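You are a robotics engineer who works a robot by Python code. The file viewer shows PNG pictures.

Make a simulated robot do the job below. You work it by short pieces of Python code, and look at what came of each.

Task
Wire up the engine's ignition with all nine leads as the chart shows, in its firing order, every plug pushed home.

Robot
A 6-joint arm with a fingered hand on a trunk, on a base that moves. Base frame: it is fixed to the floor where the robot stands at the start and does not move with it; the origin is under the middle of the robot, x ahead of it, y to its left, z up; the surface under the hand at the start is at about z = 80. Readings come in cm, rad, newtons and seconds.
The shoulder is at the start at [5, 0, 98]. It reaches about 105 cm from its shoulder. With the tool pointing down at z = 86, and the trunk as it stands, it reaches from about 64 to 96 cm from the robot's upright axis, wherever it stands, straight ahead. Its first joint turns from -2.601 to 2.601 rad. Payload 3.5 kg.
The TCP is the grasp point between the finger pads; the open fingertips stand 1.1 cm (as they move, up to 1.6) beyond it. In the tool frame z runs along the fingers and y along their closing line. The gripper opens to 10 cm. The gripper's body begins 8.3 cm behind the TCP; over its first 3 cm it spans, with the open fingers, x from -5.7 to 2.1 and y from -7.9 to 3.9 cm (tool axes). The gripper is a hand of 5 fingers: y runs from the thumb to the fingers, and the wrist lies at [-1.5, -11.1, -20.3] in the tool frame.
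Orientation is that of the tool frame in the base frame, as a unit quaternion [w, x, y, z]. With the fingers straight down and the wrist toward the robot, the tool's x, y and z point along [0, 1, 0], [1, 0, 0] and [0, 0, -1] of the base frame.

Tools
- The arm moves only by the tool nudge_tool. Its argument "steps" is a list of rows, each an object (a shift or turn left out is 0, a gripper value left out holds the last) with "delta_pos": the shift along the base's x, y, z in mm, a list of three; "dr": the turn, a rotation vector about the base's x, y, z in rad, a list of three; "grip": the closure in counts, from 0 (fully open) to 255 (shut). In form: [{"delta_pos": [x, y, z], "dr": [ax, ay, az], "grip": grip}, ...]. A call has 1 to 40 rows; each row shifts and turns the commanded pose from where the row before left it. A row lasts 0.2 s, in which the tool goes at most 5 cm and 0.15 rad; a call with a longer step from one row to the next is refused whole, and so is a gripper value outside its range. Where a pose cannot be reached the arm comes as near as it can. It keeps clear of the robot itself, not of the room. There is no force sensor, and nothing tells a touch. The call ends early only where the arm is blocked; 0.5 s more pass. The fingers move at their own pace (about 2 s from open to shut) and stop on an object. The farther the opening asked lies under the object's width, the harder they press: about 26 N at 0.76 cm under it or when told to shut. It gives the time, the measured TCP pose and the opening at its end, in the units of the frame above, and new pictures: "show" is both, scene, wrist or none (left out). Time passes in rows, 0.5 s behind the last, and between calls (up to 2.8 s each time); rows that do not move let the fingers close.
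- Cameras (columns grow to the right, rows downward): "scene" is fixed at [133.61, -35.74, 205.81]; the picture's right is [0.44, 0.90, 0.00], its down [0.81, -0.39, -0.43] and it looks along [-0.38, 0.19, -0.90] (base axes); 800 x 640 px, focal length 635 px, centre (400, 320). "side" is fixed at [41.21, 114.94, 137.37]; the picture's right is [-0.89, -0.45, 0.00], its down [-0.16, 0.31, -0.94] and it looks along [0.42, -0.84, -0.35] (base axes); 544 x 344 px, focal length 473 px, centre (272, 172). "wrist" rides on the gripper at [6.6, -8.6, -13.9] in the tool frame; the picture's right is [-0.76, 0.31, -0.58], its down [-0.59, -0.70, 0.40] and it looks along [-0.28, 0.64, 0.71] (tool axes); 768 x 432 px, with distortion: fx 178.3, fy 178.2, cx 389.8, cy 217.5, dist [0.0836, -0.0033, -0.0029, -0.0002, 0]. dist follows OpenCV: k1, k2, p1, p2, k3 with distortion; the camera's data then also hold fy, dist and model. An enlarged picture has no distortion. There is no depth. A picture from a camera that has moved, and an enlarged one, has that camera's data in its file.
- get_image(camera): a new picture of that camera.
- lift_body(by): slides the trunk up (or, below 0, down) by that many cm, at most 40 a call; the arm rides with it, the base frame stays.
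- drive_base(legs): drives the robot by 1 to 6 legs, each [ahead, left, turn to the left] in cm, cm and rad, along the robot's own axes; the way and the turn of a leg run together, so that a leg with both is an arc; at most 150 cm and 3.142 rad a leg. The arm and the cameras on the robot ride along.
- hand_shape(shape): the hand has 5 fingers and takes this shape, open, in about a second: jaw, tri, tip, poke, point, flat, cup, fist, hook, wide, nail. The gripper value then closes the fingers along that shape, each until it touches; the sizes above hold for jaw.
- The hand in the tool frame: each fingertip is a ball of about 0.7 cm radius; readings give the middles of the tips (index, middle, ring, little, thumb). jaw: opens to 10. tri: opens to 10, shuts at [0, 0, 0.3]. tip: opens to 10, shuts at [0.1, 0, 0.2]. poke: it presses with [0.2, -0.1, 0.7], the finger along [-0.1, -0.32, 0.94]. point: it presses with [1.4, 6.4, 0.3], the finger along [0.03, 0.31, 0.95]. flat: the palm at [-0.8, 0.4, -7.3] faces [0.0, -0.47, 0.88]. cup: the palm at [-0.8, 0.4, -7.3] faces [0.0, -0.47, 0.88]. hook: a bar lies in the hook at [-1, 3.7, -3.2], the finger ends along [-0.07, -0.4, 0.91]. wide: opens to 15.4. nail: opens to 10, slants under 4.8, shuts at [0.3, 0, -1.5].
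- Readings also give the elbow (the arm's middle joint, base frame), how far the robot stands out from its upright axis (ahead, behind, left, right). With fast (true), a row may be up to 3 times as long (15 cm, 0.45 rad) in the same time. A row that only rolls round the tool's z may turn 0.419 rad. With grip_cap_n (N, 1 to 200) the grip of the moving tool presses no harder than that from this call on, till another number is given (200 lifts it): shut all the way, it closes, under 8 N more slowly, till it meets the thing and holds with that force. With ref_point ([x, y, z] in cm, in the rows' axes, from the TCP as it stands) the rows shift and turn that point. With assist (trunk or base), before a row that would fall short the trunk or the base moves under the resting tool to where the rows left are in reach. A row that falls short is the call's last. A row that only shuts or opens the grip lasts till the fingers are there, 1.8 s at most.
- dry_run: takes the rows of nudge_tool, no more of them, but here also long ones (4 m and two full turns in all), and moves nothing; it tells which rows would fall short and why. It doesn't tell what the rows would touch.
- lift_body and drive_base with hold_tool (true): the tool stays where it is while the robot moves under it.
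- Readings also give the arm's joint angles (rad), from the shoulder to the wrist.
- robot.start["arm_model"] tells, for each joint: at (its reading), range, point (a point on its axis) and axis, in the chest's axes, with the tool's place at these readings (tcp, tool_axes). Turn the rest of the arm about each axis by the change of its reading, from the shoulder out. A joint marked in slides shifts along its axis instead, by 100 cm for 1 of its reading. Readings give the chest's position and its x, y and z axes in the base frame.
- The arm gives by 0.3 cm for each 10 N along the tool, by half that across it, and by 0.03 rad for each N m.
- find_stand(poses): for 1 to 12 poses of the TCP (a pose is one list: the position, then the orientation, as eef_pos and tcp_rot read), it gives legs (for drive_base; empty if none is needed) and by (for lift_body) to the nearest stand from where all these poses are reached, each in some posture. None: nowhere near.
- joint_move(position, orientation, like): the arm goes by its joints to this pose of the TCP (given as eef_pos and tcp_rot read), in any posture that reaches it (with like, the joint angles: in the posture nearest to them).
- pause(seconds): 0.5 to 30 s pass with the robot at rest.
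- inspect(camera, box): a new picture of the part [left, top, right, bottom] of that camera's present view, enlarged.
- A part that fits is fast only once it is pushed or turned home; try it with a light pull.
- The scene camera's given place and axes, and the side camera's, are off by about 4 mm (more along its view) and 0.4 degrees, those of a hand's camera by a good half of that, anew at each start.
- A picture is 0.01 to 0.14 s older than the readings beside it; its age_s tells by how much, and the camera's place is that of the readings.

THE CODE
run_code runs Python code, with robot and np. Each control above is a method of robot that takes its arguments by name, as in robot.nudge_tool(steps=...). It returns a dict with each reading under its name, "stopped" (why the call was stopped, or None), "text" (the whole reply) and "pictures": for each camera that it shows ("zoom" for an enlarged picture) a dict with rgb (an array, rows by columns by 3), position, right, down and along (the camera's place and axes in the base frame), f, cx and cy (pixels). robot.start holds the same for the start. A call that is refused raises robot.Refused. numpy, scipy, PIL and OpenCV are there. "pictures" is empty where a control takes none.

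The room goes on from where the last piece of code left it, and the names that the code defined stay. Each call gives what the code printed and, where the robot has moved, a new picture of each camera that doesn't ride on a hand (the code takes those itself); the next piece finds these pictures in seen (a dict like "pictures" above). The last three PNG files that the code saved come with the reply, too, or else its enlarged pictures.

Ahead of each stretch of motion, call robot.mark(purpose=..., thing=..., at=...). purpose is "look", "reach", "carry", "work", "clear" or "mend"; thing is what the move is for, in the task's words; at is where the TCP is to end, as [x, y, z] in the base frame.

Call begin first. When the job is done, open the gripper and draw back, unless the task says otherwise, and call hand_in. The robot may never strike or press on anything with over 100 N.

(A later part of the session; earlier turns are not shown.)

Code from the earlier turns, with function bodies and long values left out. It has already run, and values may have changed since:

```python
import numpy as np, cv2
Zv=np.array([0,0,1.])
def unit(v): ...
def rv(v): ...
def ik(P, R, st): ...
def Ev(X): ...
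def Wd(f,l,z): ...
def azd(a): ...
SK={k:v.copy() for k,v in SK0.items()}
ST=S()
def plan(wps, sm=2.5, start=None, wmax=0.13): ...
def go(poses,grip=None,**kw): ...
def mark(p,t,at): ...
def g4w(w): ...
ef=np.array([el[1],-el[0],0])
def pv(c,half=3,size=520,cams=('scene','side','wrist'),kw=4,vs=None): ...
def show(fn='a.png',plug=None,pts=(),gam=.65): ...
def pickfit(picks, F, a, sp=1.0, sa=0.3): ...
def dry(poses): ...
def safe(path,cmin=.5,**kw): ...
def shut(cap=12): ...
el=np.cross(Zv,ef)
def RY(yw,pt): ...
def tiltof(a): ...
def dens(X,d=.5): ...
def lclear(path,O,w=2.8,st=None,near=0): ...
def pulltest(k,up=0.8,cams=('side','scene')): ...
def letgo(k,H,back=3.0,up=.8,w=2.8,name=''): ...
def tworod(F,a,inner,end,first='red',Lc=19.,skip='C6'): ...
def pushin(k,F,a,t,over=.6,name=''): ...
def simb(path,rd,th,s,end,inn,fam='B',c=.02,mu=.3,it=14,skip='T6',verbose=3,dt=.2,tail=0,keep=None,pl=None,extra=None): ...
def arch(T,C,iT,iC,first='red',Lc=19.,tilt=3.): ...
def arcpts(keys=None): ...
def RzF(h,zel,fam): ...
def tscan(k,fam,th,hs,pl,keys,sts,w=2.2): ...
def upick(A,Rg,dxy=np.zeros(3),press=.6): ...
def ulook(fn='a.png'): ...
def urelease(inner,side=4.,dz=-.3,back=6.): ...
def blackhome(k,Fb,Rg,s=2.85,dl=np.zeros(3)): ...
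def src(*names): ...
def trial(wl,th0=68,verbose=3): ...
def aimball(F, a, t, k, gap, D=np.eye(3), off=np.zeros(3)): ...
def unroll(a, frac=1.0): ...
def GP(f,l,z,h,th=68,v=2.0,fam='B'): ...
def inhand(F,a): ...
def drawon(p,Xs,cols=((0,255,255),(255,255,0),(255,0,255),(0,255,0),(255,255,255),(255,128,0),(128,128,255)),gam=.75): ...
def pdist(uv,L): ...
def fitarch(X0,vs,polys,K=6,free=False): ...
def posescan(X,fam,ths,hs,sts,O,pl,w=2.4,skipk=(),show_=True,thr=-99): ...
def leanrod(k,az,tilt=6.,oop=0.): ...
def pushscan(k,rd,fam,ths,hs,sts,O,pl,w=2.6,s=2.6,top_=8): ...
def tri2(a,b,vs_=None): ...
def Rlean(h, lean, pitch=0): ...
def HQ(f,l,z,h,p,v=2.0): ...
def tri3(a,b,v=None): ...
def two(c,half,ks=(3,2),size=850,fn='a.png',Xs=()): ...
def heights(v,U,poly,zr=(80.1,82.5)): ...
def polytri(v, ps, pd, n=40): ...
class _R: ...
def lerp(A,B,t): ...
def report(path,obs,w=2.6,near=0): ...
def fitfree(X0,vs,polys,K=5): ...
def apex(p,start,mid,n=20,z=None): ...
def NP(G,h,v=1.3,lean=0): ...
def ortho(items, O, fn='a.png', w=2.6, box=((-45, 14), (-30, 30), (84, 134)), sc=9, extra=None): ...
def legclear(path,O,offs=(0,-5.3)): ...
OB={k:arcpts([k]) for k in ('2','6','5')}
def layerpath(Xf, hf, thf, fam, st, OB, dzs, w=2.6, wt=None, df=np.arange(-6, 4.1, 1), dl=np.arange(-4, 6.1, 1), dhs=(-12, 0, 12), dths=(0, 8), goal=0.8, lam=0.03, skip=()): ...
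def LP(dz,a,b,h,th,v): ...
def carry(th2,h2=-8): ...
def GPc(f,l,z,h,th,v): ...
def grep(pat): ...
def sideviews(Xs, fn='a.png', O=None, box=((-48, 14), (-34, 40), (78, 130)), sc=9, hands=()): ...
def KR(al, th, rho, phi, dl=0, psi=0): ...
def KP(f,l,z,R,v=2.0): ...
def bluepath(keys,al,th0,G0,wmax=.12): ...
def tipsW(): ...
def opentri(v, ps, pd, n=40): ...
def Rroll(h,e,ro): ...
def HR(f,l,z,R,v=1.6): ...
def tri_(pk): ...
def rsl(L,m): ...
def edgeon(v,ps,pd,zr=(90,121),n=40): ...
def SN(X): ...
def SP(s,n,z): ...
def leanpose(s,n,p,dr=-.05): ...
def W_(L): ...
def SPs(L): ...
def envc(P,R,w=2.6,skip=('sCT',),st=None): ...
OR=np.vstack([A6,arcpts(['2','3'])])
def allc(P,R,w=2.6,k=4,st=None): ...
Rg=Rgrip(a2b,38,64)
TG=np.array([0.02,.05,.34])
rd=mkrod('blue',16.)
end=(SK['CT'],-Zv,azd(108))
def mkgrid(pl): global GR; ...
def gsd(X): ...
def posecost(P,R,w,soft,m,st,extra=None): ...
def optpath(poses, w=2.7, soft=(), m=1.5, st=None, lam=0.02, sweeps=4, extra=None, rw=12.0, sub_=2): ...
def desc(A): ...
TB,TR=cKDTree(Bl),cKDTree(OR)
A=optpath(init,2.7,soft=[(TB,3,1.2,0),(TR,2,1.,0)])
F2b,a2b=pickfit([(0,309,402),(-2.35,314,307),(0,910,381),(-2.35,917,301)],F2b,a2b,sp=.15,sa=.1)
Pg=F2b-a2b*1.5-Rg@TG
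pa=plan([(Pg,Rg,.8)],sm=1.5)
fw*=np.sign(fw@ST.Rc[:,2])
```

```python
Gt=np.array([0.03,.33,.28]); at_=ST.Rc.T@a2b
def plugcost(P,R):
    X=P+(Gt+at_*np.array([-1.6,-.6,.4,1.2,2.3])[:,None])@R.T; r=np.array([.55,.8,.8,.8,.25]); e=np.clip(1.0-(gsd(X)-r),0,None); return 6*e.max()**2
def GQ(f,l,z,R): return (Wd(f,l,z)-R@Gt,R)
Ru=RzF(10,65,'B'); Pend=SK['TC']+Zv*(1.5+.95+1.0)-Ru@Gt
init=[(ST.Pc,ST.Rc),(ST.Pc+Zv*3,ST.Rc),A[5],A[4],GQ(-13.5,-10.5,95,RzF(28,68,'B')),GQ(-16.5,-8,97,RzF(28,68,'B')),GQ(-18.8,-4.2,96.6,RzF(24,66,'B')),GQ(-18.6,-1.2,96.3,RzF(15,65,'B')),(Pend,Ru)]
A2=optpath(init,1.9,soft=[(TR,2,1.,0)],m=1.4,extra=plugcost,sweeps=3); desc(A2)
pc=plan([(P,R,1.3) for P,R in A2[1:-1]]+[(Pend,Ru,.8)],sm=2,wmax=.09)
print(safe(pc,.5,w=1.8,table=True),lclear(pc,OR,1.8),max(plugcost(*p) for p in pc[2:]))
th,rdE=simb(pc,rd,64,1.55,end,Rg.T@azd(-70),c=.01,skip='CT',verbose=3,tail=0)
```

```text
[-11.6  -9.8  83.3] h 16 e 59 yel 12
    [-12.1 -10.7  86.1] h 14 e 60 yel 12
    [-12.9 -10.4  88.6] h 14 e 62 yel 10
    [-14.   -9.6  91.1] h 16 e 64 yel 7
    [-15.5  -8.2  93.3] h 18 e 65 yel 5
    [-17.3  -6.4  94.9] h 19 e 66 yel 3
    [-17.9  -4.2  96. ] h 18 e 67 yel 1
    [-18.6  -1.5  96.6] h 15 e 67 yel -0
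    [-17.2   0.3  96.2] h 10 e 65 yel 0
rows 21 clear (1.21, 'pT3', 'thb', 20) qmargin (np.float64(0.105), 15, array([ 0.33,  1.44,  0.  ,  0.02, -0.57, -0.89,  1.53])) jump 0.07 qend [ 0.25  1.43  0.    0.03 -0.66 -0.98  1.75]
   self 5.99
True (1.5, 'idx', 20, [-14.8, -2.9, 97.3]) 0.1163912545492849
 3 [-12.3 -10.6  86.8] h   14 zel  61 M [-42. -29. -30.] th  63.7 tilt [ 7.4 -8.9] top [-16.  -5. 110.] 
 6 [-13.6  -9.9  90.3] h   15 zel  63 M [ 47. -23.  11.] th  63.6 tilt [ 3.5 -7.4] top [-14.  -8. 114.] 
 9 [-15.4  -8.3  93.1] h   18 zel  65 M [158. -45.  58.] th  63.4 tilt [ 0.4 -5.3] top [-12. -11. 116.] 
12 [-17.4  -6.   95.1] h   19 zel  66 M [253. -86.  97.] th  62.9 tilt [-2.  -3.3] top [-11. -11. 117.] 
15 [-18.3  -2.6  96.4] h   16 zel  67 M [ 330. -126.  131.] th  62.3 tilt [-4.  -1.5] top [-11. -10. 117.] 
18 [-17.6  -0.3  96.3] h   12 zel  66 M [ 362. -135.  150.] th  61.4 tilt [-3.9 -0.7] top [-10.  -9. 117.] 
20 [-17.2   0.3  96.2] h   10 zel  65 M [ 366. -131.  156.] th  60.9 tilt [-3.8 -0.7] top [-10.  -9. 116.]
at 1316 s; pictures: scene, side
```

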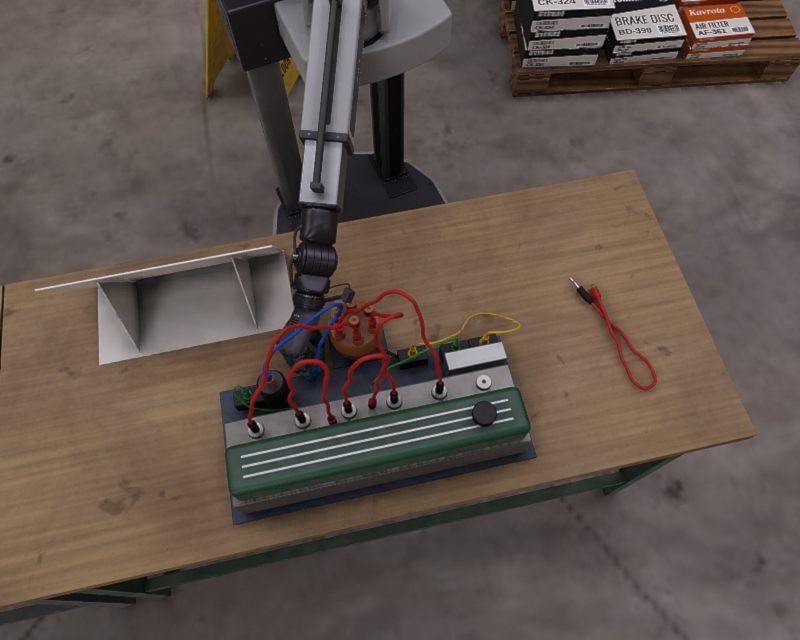

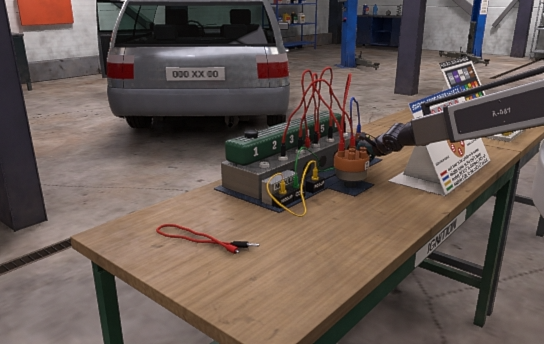

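```python
mark('carry','blue lead, second plug to the middle tower',SK['TC']+Zv*1.7)
go(pc); Fp=ST.Pc+ST.Rc@(Gt+1.5*at_); ap=ST.Rc@at_
pv(SK['TC']+Zv*2.4,3.0,size=620,kw=5); show('a.png',(Fp,ap,'blue'),pts=[SK['TC']],gam=.55)
```

```text
t 1320.0 P [ 82.38 -21.14  96.07] E [-17.017   0.328  96.07 ] err [ 0.152 -0.013 -0.122] rerr [-0.002  0.001  0.004] w 1.07 stopped None
   q [ 0.248  1.429  0.     0.035 -0.667 -0.977  1.747] stand [-84.608  11.026 121.06 ] -0.035 idx [0.12 1.5  0.25] thb [-0.09 -0.98  0.36]
at 1321 s; pictures: scene, side, a.png
```

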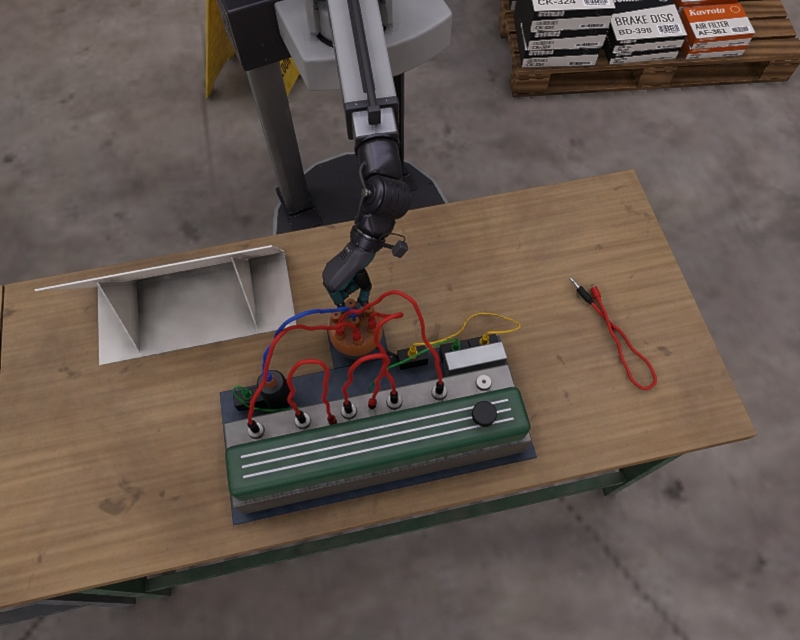

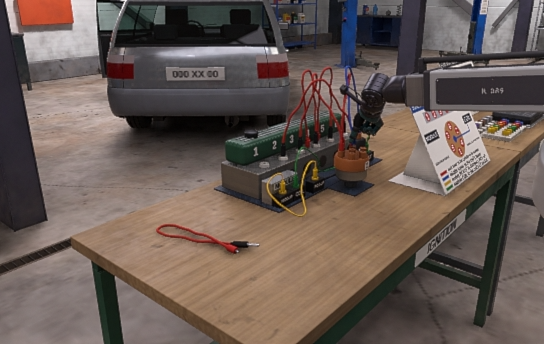

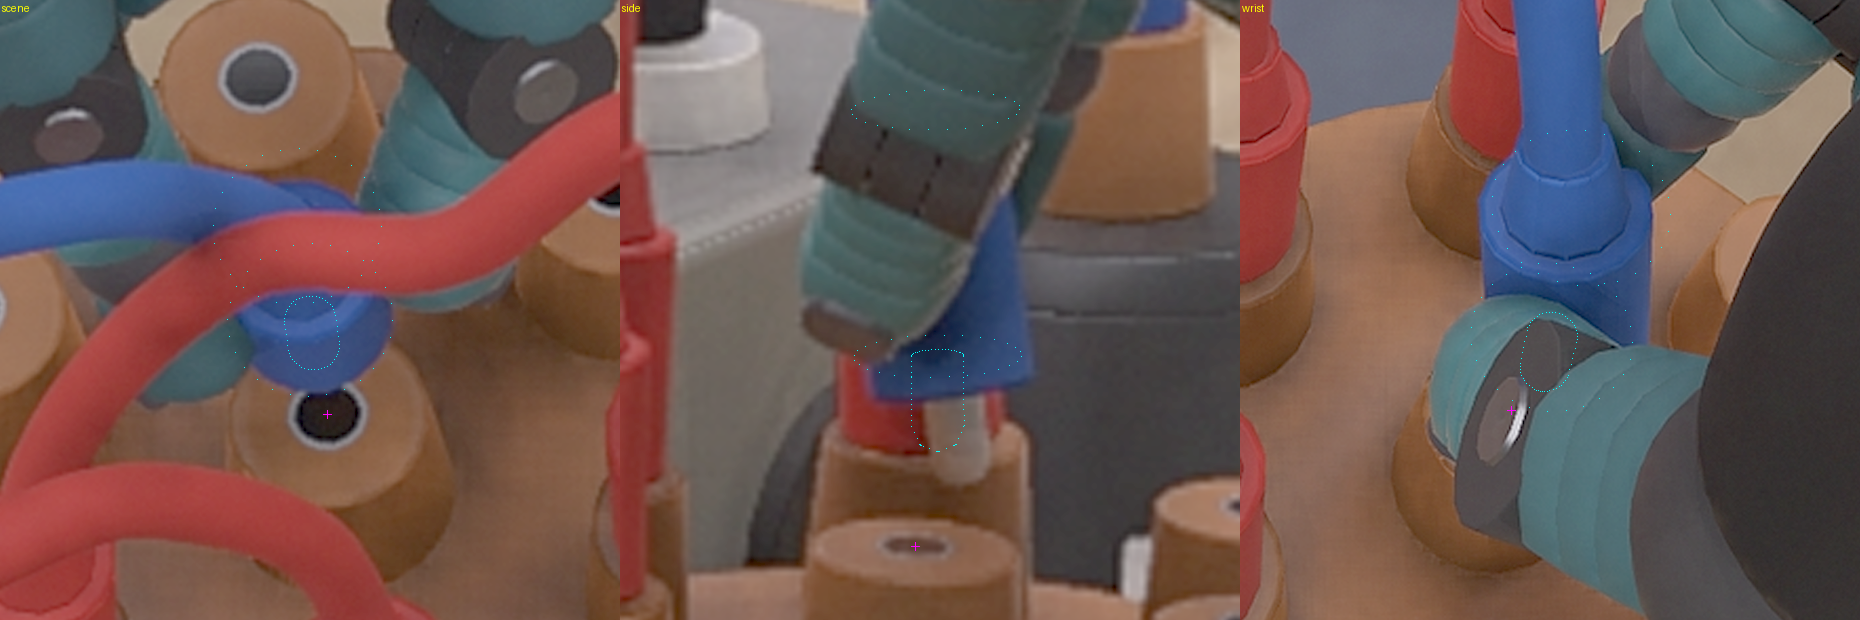

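```python
Fc,ac=pickfit([(.7,960,458),(0,952,385),(None,930,200),(0,317,313),(-2.35,308,259),(-2.35,1565,222),(None,1566,330)],Fp,ap)
Bc=Fc+ac*.7; d=Bc-SK['TC']; print('ball',np.round([d@ef,d@el,d[2]],2),'tilt',tiltof(ac)); inhand(Fc,ac); show('a.png',(Fc,ac,'blue'),pts=[SK['TC']]+tipsW(),gam=.55)
```

```text
resid [0.0, 0.02, 0.02, 0.04, 0.06, 0.03, 0.04]
ball [-0.48  0.06  1.01] tilt [-12.5   0.8]
in hand [-1.    0.22  1.74] [-0.603 -0.052  0.796] th 52.8 [(1.93, [-0.05, 1.18, 0.04]), (1.59, [-0.05, -1.28, -0.12])]
at 1321 s; pictures: a.png
```

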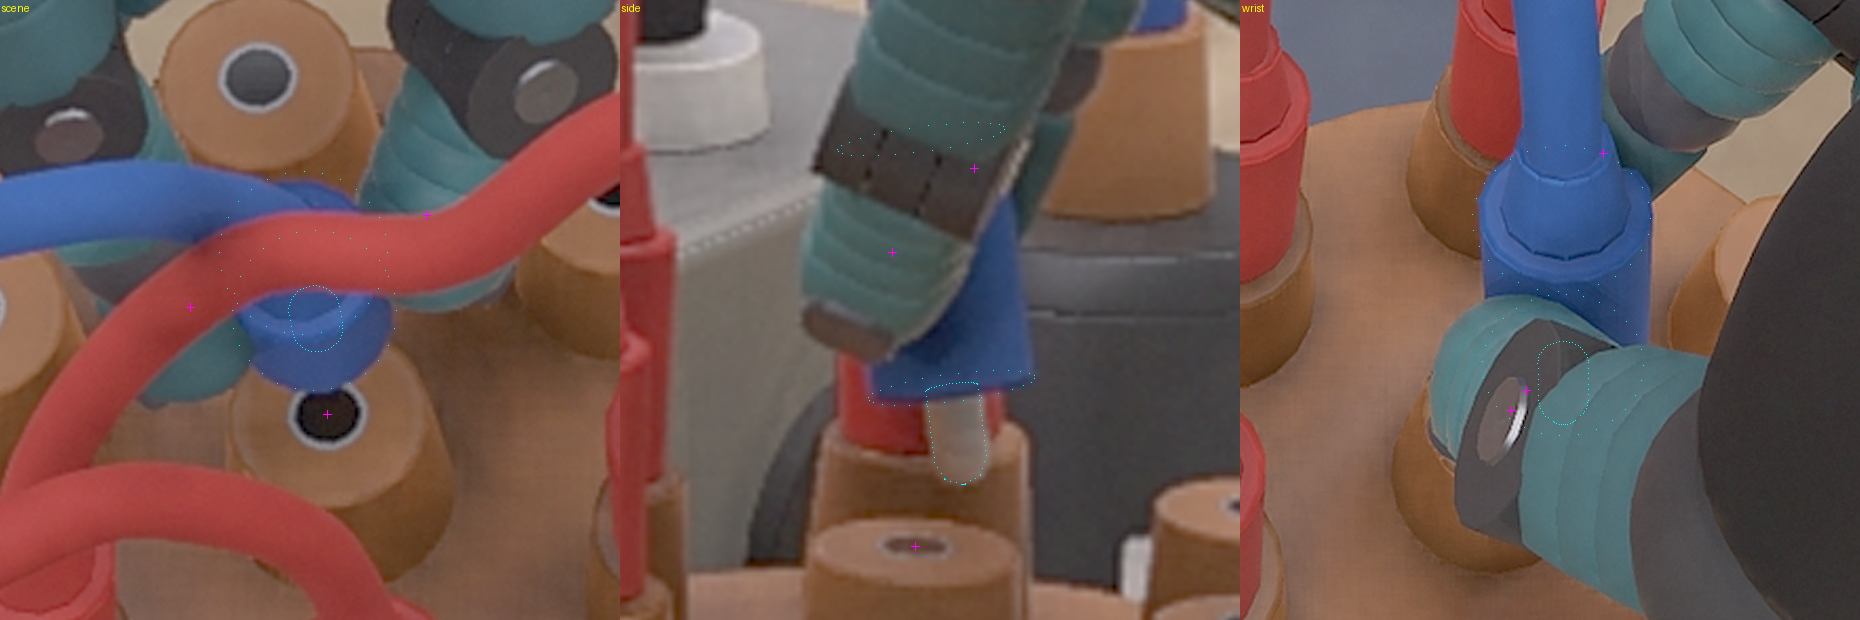

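```python
def upr(a,frac): ax=np.cross(a,-Zv); return rv(unit(ax)*np.arcsin(np.linalg.norm(ax))*frac)
D=upr(ac,.68); P1,R1=aimball(Fc,ac,'blue','TC',.12,D)
pa=plan([(P1,R1,.35)],sm=1.3,wmax=.05); print(allc(P1,R1,1.3),ik(P1,R1,ST.st)[0].round(3))
if dry(pa):
    go(pa); Fp=ST.Pc+ST.Rc@ST.Ft; ap=ST.Rc@ST.at
    pv(SK['TC']+Zv*1.8,2.6,size=620,kw=5); show('a.png',(Fp,ap,'blue'),pts=[SK['TC']],gam=.55)
```

```text
[(1.0, 'pT3', 'thb'), (1.2, 'pT2', 'idx'), (2.0, 'pT6', 'idx'), (2.1, 'sTC', 'thb')] [ 0.25   1.371  0.     0.014 -0.778 -0.821  1.924]
t 1325.8 P [ 82.34 -21.22  95.44] E [-17.037   0.241  95.44 ] err [ 0.045 -0.038 -0.126] rerr [-0.    -0.001  0.001] w 1.13 stopped None
   q [ 0.251  1.368  0.     0.016 -0.78  -0.819  1.925] stand [-84.608  11.026 121.06 ] -0.035 idx [0.12 1.5  0.25] thb [ 0.14 -1.15  0.29]
at 1327 s; pictures: scene, side, a.png
```

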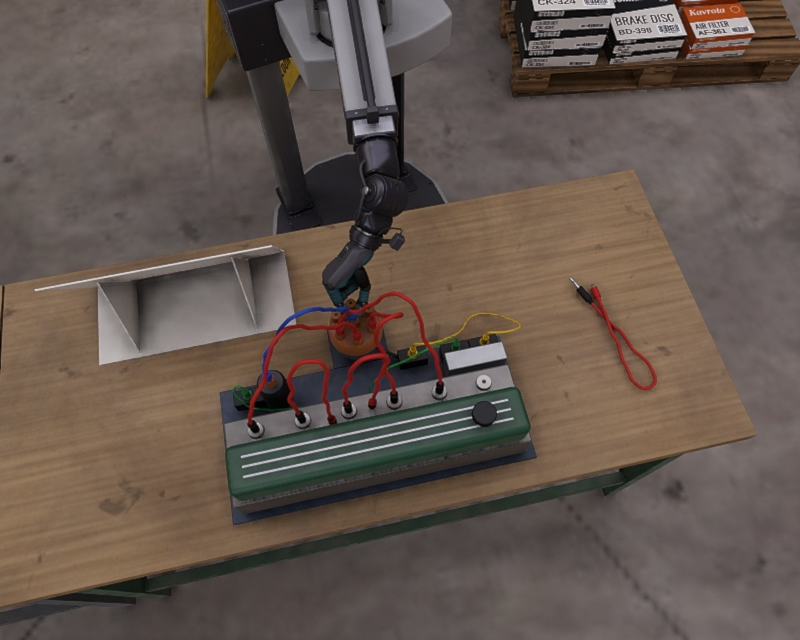

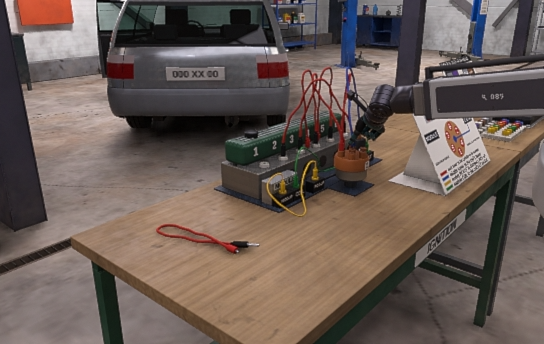

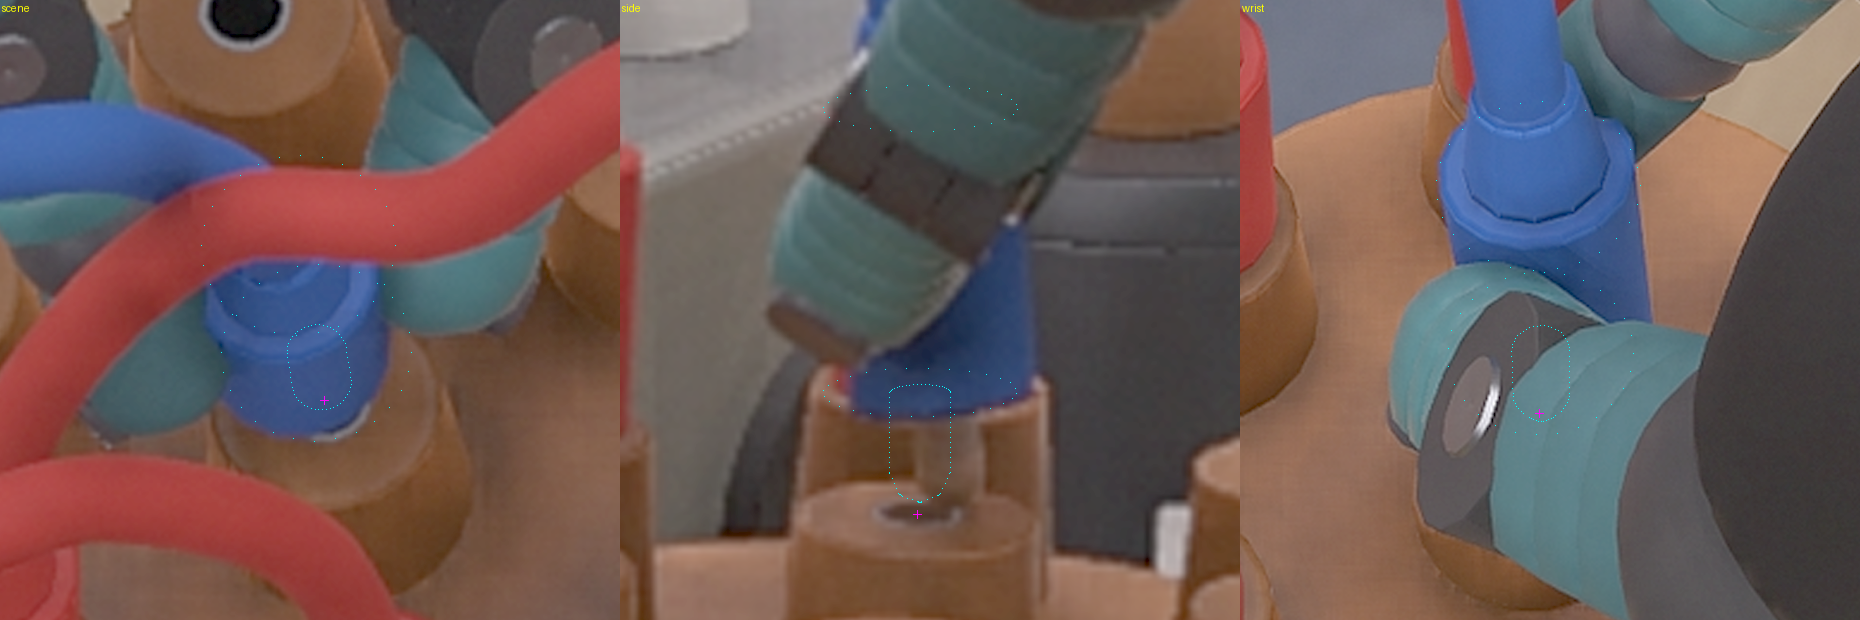

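```python
Fc,ac=pickfit([(.7,950,478),(0,943,397),(None,932,230),(0,302,346),(-2.35,291,268),(-2.35,1538,182),(None,1553,300)],Fp,ap)
Bc=Fc+ac*.7; d=Bc-SK['TC']; print('ball',np.round([d@ef,d@el,d[2]],2),'tilt',tiltof(ac)); inhand(Fc,ac)
```

```text
resid [0.01, 0.01, 0.04, 0.03, 0.04, 0.02, 0.01]
ball [-0.21 -0.14  0.31] tilt [-9.3 -0.1]
in hand [-1.17  0.32  1.71] [-0.675 -0.06   0.736] th 47.5 [(2.02, [-0.07, 1.06, 0.02]), (1.84, [0.07, -1.58, -0.07])]
at 1327 s; pictures: none, as the robot has not moved
```

```python
P1=ST.Pc+ef*.29+el*.13+Zv*.06; P2=P1-Zv*.52
mark('work','blue plug into the middle tower',P2-Zv*.6)
go([(P1,ST.Rc),(P1,ST.Rc),((P1+P2)/2,ST.Rc),(P2,ST.Rc)])
pv(SK['TC']+Zv*1.5,2.6,size=620,kw=5); show('a.png',(SK['TC']+Zv*.6,-Zv,'blue'),pts=[SK['TC']],gam=.55)
```

```text
t 1328.2 P [ 82.69 -21.01  95.1 ] E [-16.746   0.527  95.1  ] err [ 0.083  0.113 -0.006] rerr [-0.003 -0.003  0.003] w 1.13 stopped None
   q [ 0.246  1.363  0.     0.019 -0.787 -0.817  1.936] stand [-84.628  11.021 121.07 ] -0.035 idx [0.12 1.5  0.25] thb [ 0.08 -0.99  0.33]
at 1328 s; pictures: scene, side, a.png
```

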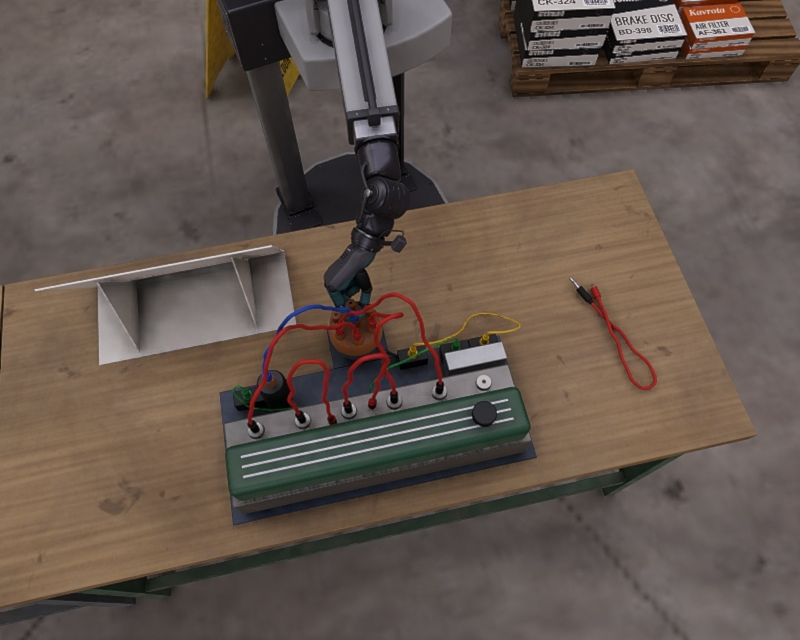

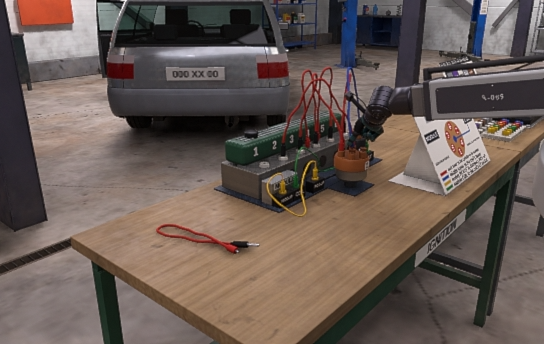

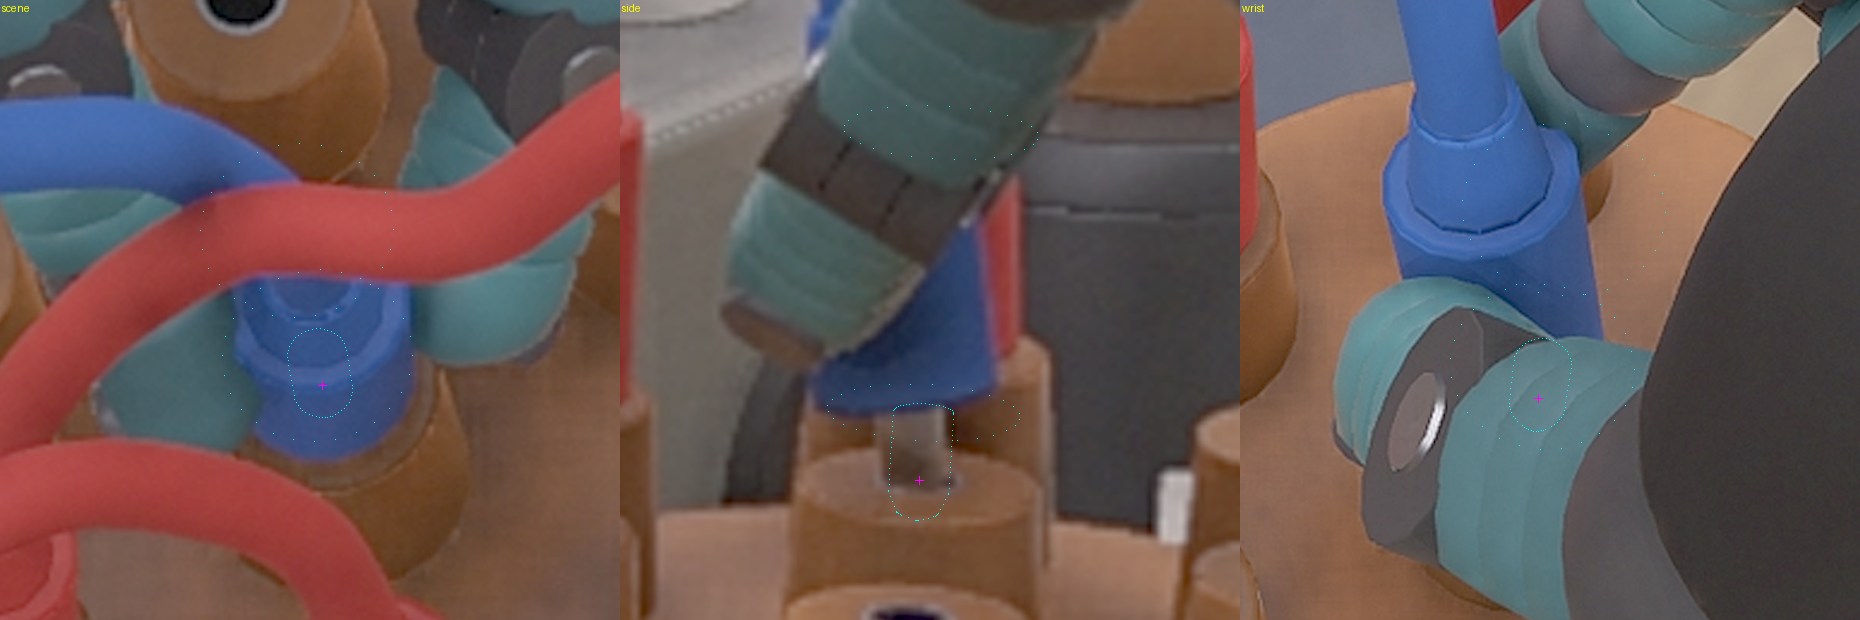

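```python
Fc,ac=pickfit([(0,905,392),(None,915,478),(None,888,230),(0,333,372),(-2.35,324,298),(-2.35,1480,195)],SK['TC']+Zv*.7,ac)
Bc=Fc+ac*.7; d=Bc-SK['TC']; print('ball',np.round([d@ef,d@el,d[2]],2),'tilt',tiltof(ac)); inhand(Fc,ac)
dG=(Fc-ac*1.8-SK['TC'])*[1,1,0]; print('pinch off',dG@ef,dG@el)
if np.hypot(d@ef,d@el)<.15 and d[2]<.15:
    P1=ST.Pc-dG*.95-Zv*.15; print(ik(P1-Zv*1.3,ST.Rc,ST.st)[0].round(3))
    go(plan([(P1,None,.22)],sm=1)); shut(200)
    go(plan([(P1-Zv*1.25,None,.35)],sm=1))
    pv(SK['TC']+Zv*1.2,2.4,size=620,kw=5); show('a.png',(SK['TC'],-Zv,'blue'),pts=[SK['TC']],gam=.55)
```

```text
resid [0.05, 0.01, 0.06, 0.07, 0.04, 0.06]
ball [0.04 0.03 0.02] tilt [-11.2  -2.1]
in hand [-1.09  0.27  1.57] [-0.702 -0.032  0.711] th 45.3 [(1.83, [-0.07, 1.18, -0.02]), (1.67, [0.0, -1.31, -0.06])]
pinch off 0.5226737208110179 0.12055666975624771
[ 0.25   1.333  0.     0.016 -0.804 -0.793  1.962]
t 1329.3 P [ 82.22 -21.08  94.96] E [-17.187   0.349  94.96 ] err [0.123 0.038 0.004] rerr [-0.002 -0.005  0.001] w 1.13 stopped None
   q [ 0.25   1.358  0.     0.014 -0.789 -0.808  1.939] stand [-84.63   11.031 121.07 ] -0.035 idx [0.12 1.5  0.25] thb [ 0.23 -0.99  0.26]
t 1330.4 P [ 82.21 -21.07  94.93] E [-17.199   0.357  94.93 ] err [ 0.113  0.048 -0.026] rerr [-0.002 -0.005  0.001] w 1.11 stopped None
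   q [ 0.25   1.358  0.     0.014 -0.789 -0.808  1.939] stand [-84.63   11.031 121.07 ] -0.035 idx [0.07 1.48 0.31] thb [ 0.14 -0.91  0.16]
t 1331.6 P [ 82.1  -21.16  94.27] E [-17.285   0.243  94.27 ] err [ 0.003 -0.042  0.564] rerr [-0.002 -0.007  0.001] w 0.98 stopped None
   q [ 0.25   1.339  0.     0.016 -0.805 -0.794  1.96 ] stand [-84.739  11.015 121.19 ] -0.035 idx [0.07 1.48 0.31] thb [ 0.14 -0.91  0.16]
at 1332 s; pictures: scene, side, a.png
```

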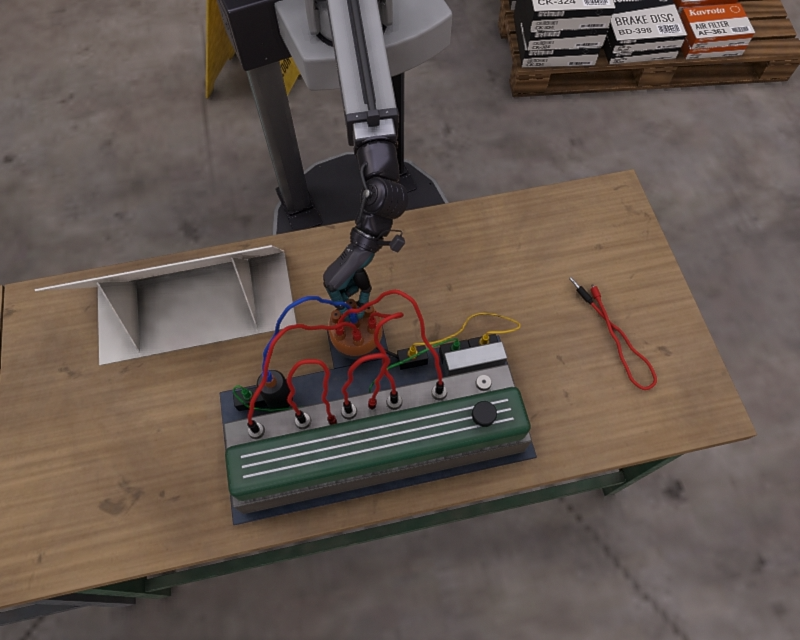

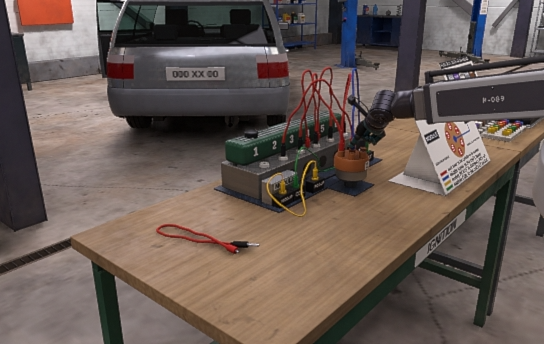

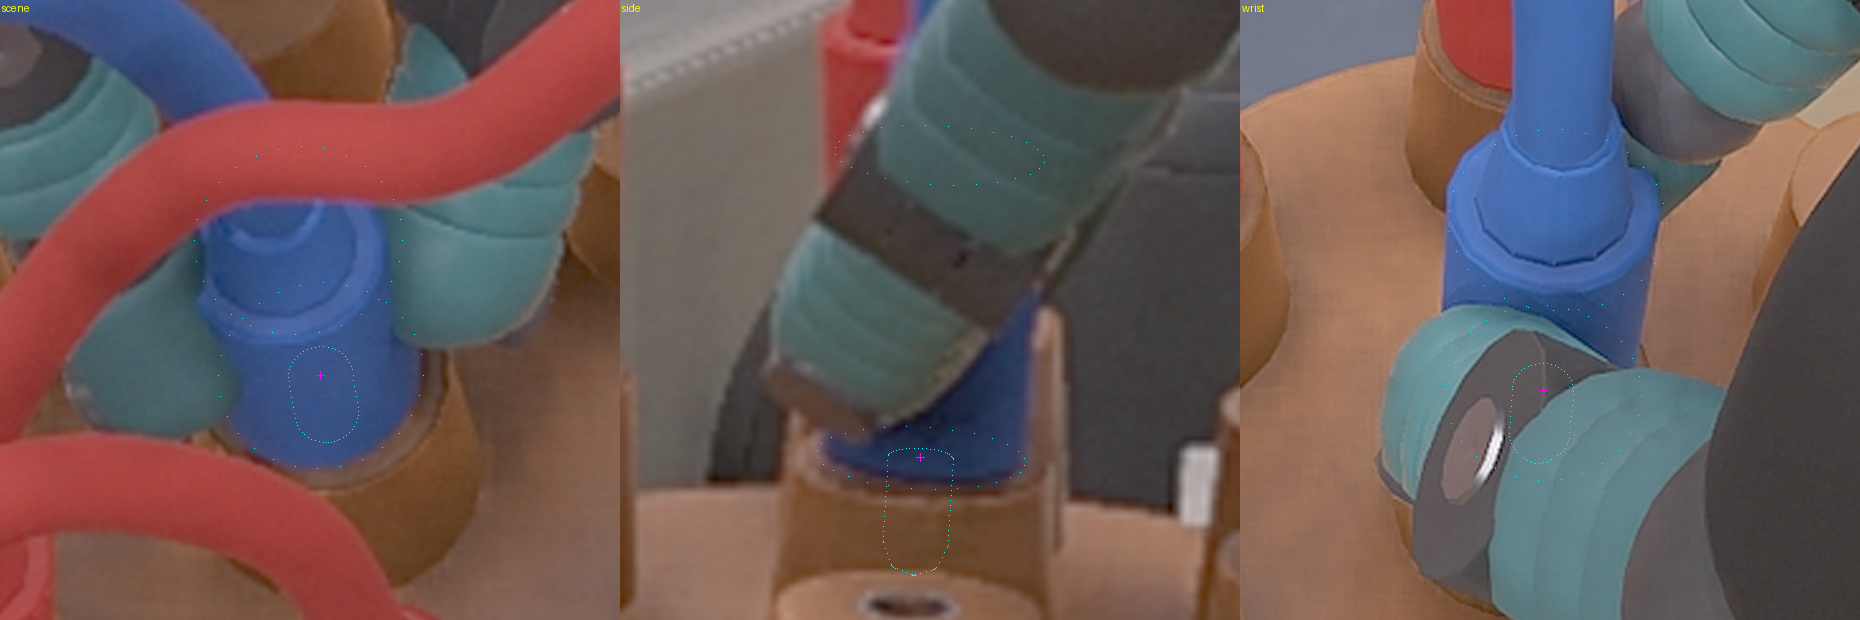

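```python
go([(ST.Pc+el*.12+ef*.1-Zv*.12,ST.Rc)]*2)
pa_=pv(SK['TC']+Zv*.8,1.8,size=560,kw=5,cams=('side',))[0]
go(plan([(ST.Pc+Zv*1.05-el*.04,None,.35)],sm=1))
pb_=pv(SK['TC']+Zv*.8,1.8,size=560,kw=5,cams=('side','scene')); ST.pv=[pa_]+pb_; show('a.png',(SK['TC'],-Zv,'blue'),pts=[SK['TC']],gam=.55)
```

```text
t 1332.2 P [ 82.11 -21.14  94.24] E [-17.28    0.265  94.24 ] err [-0.113 -0.115  0.654] rerr [-0.004 -0.007  0.   ] w 1.06 stopped None
   q [ 0.248  1.339  0.     0.016 -0.808 -0.794  1.963] stand [-84.788  11.003 121.19 ] -0.035 idx [0.07 1.48 0.31] thb [ 0.14 -0.91  0.16]
t 1333.4 P [ 82.25 -21.    94.39] E [-17.176   0.434  94.39 ] err [ 0.037  0.064 -0.246] rerr [ 0.    -0.001 -0.   ] w 1.18 stopped None
   q [ 0.246  1.347  0.     0.016 -0.796 -0.806  1.951] stand [-84.616  10.973 121.07 ] -0.035 idx [0.07 1.48 0.31] thb [ 0.13 -0.88  0.22]
at 1333 s; pictures: scene, side, a.png
```

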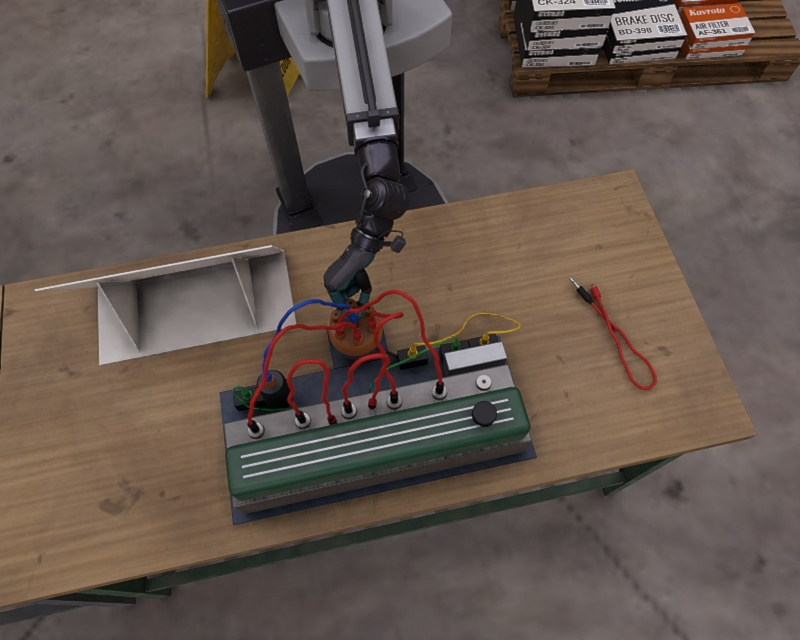

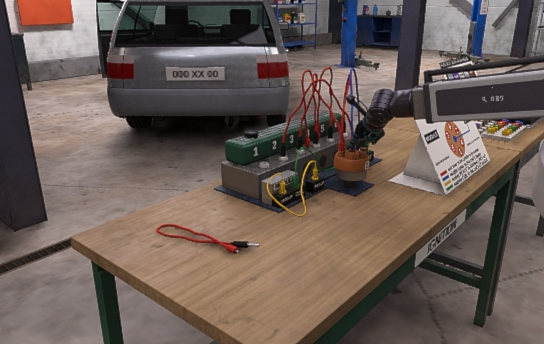

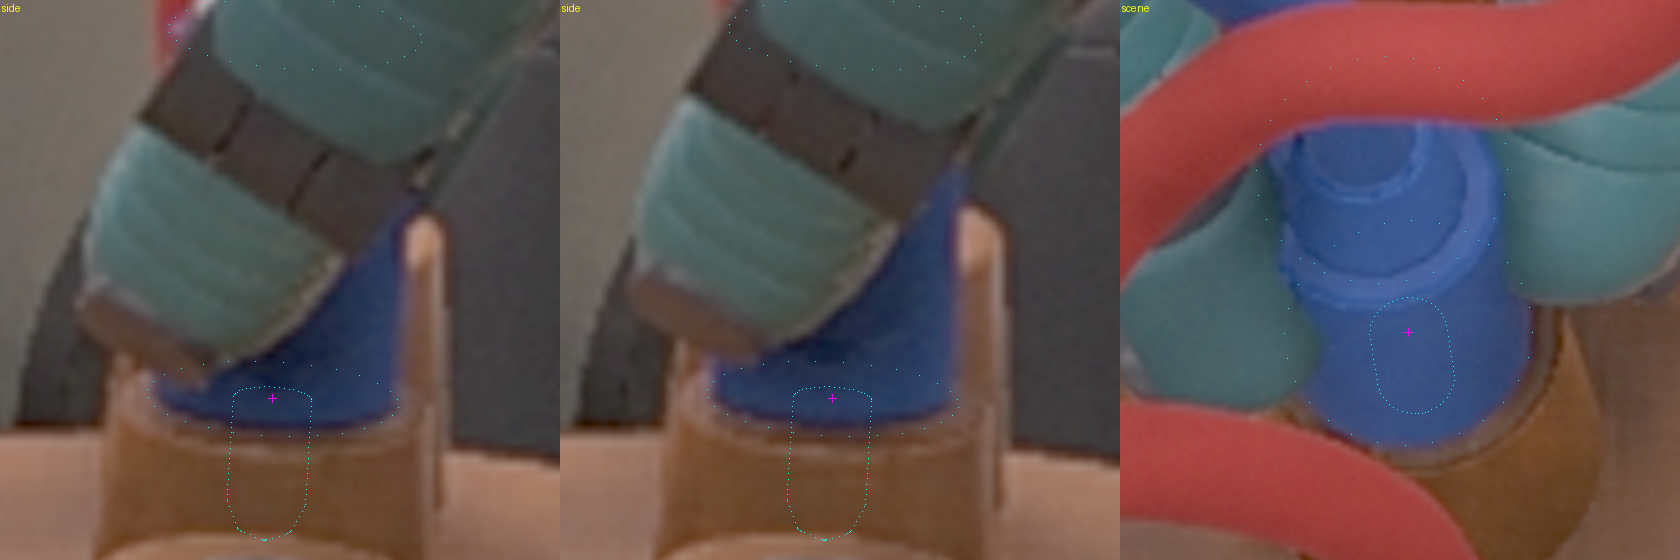

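```python
go(plan([(ST.Pc-Zv*.6,None,.3)],sm=1))
P1=ST.Pc+Zv*.35-el*.15; R2=RzF(10,66,'B'); P2=P1-azd(10)*3.4+Zv*3.4
pr=[(P1,ST.Rc)]*2+plan([(P1-azd(10)*1.3+Zv*1.4,RzF(10,60,'B'),.8),(P2,R2,1.)],start=(P1,ST.Rc),sm=2)
mark('clear','blue plug at the middle tower',P2)
if safe(pr[2:],.2,w=2.2,table=True,skip=('sTC',)):
    go(pr,grip=g4w(2.2)); ST.plugged.append('TC')
    vs=two(Wd(-9,-4,103),18,ks=(2,2),size=950,fn='b.png')
```

```text
t 1334.1 P [ 82.15 -21.12  94.3 ] E [-17.245   0.294  94.3  ] err [-0.063 -0.056  0.264] rerr [-0.003 -0.005  0.003] w 1.19 stopped None
   q [ 0.248  1.342  0.     0.016 -0.803 -0.799  1.957] stand [-84.715  11.041 121.02 ] -0.035 idx [0.07 1.48 0.31] thb [ 0.17 -0.88  0.23]
rows 8 clear (0.79, 'pT2', 'idx', 0) qmargin (np.float64(0.01), 7, array([ 0.27,  1.46,  0.  ,  0.  , -0.64, -1.  ,  1.7 ])) jump 0.05 qend [ 0.27  1.46  0.    0.   -0.64 -1.    1.7 ]
   self 6.92
at 1334 s; pictures: scene, side
```

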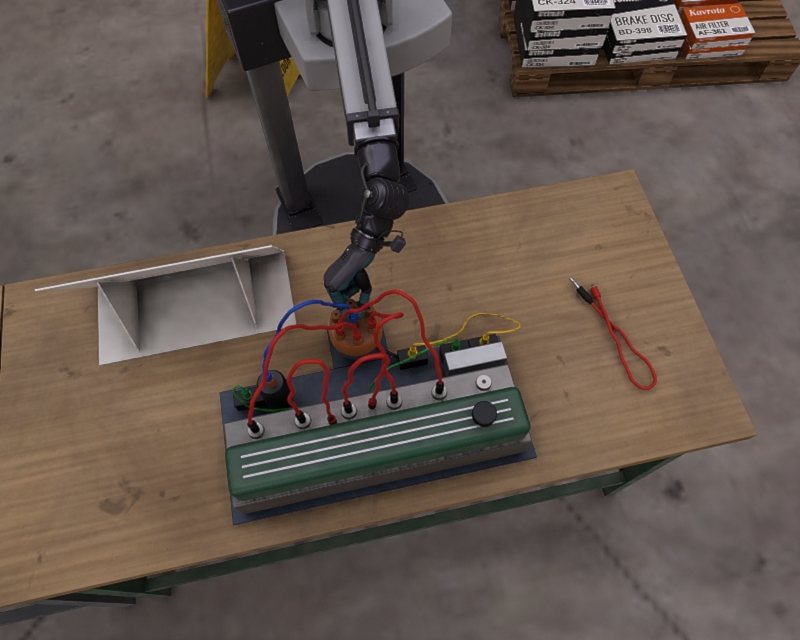

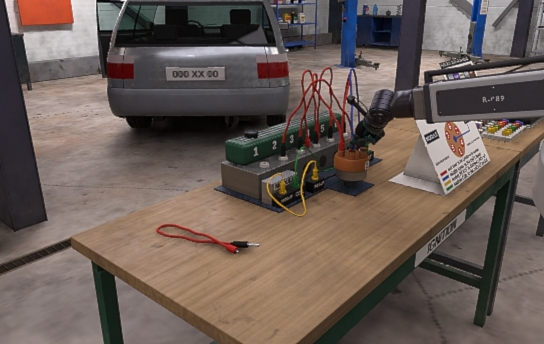

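```python
R2=RzF(10,68,'B'); P2=P1-azd(10)*2.8+Zv*3.6
pr=[(P1,ST.Rc)]*2+plan([(P1-azd(10)*1.1+Zv*1.5,RzF(10,61,'B'),.8),(P2,R2,1.)],start=(P1,ST.Rc),sm=2)
if safe(pr[2:],.2,w=2.2,table=True,skip=('sTC',)):
    go(pr,grip=g4w(2.2)); ST.plugged.append('TC')
    vs=two(Wd(-8,-4,103),18,ks=(2,2),size=950,fn='b.png',Xs=[dens(OB[k],1.5) for k in ('6','2','3','5','4')])
```

```text
rows 8 clear (0.78, 'pT2', 'idx', 0) qmargin (np.float64(0.064), 4, array([ 0.26,  1.43,  0.  ,  0.01, -0.66, -0.95,  1.75])) jump 0.05 qend [ 0.26  1.47  0.    0.01 -0.64 -1.05  1.67]
   self 6.92
t 1336.5 P [ 79.43 -21.05  97.93] E [-19.906  -0.275  97.93 ] err [ 0.046 -0.013 -0.056] rerr [-0.    -0.005  0.001] w 2.13 stopped None
   q [ 0.262  1.468  0.     0.012 -0.639 -1.04   1.677] stand [-84.555  10.977 121.06 ] -0.035 idx [0.01 1.89 0.39] thb [-0.03 -1.91  0.31]
at 1337 s; pictures: scene, side, b.png
```

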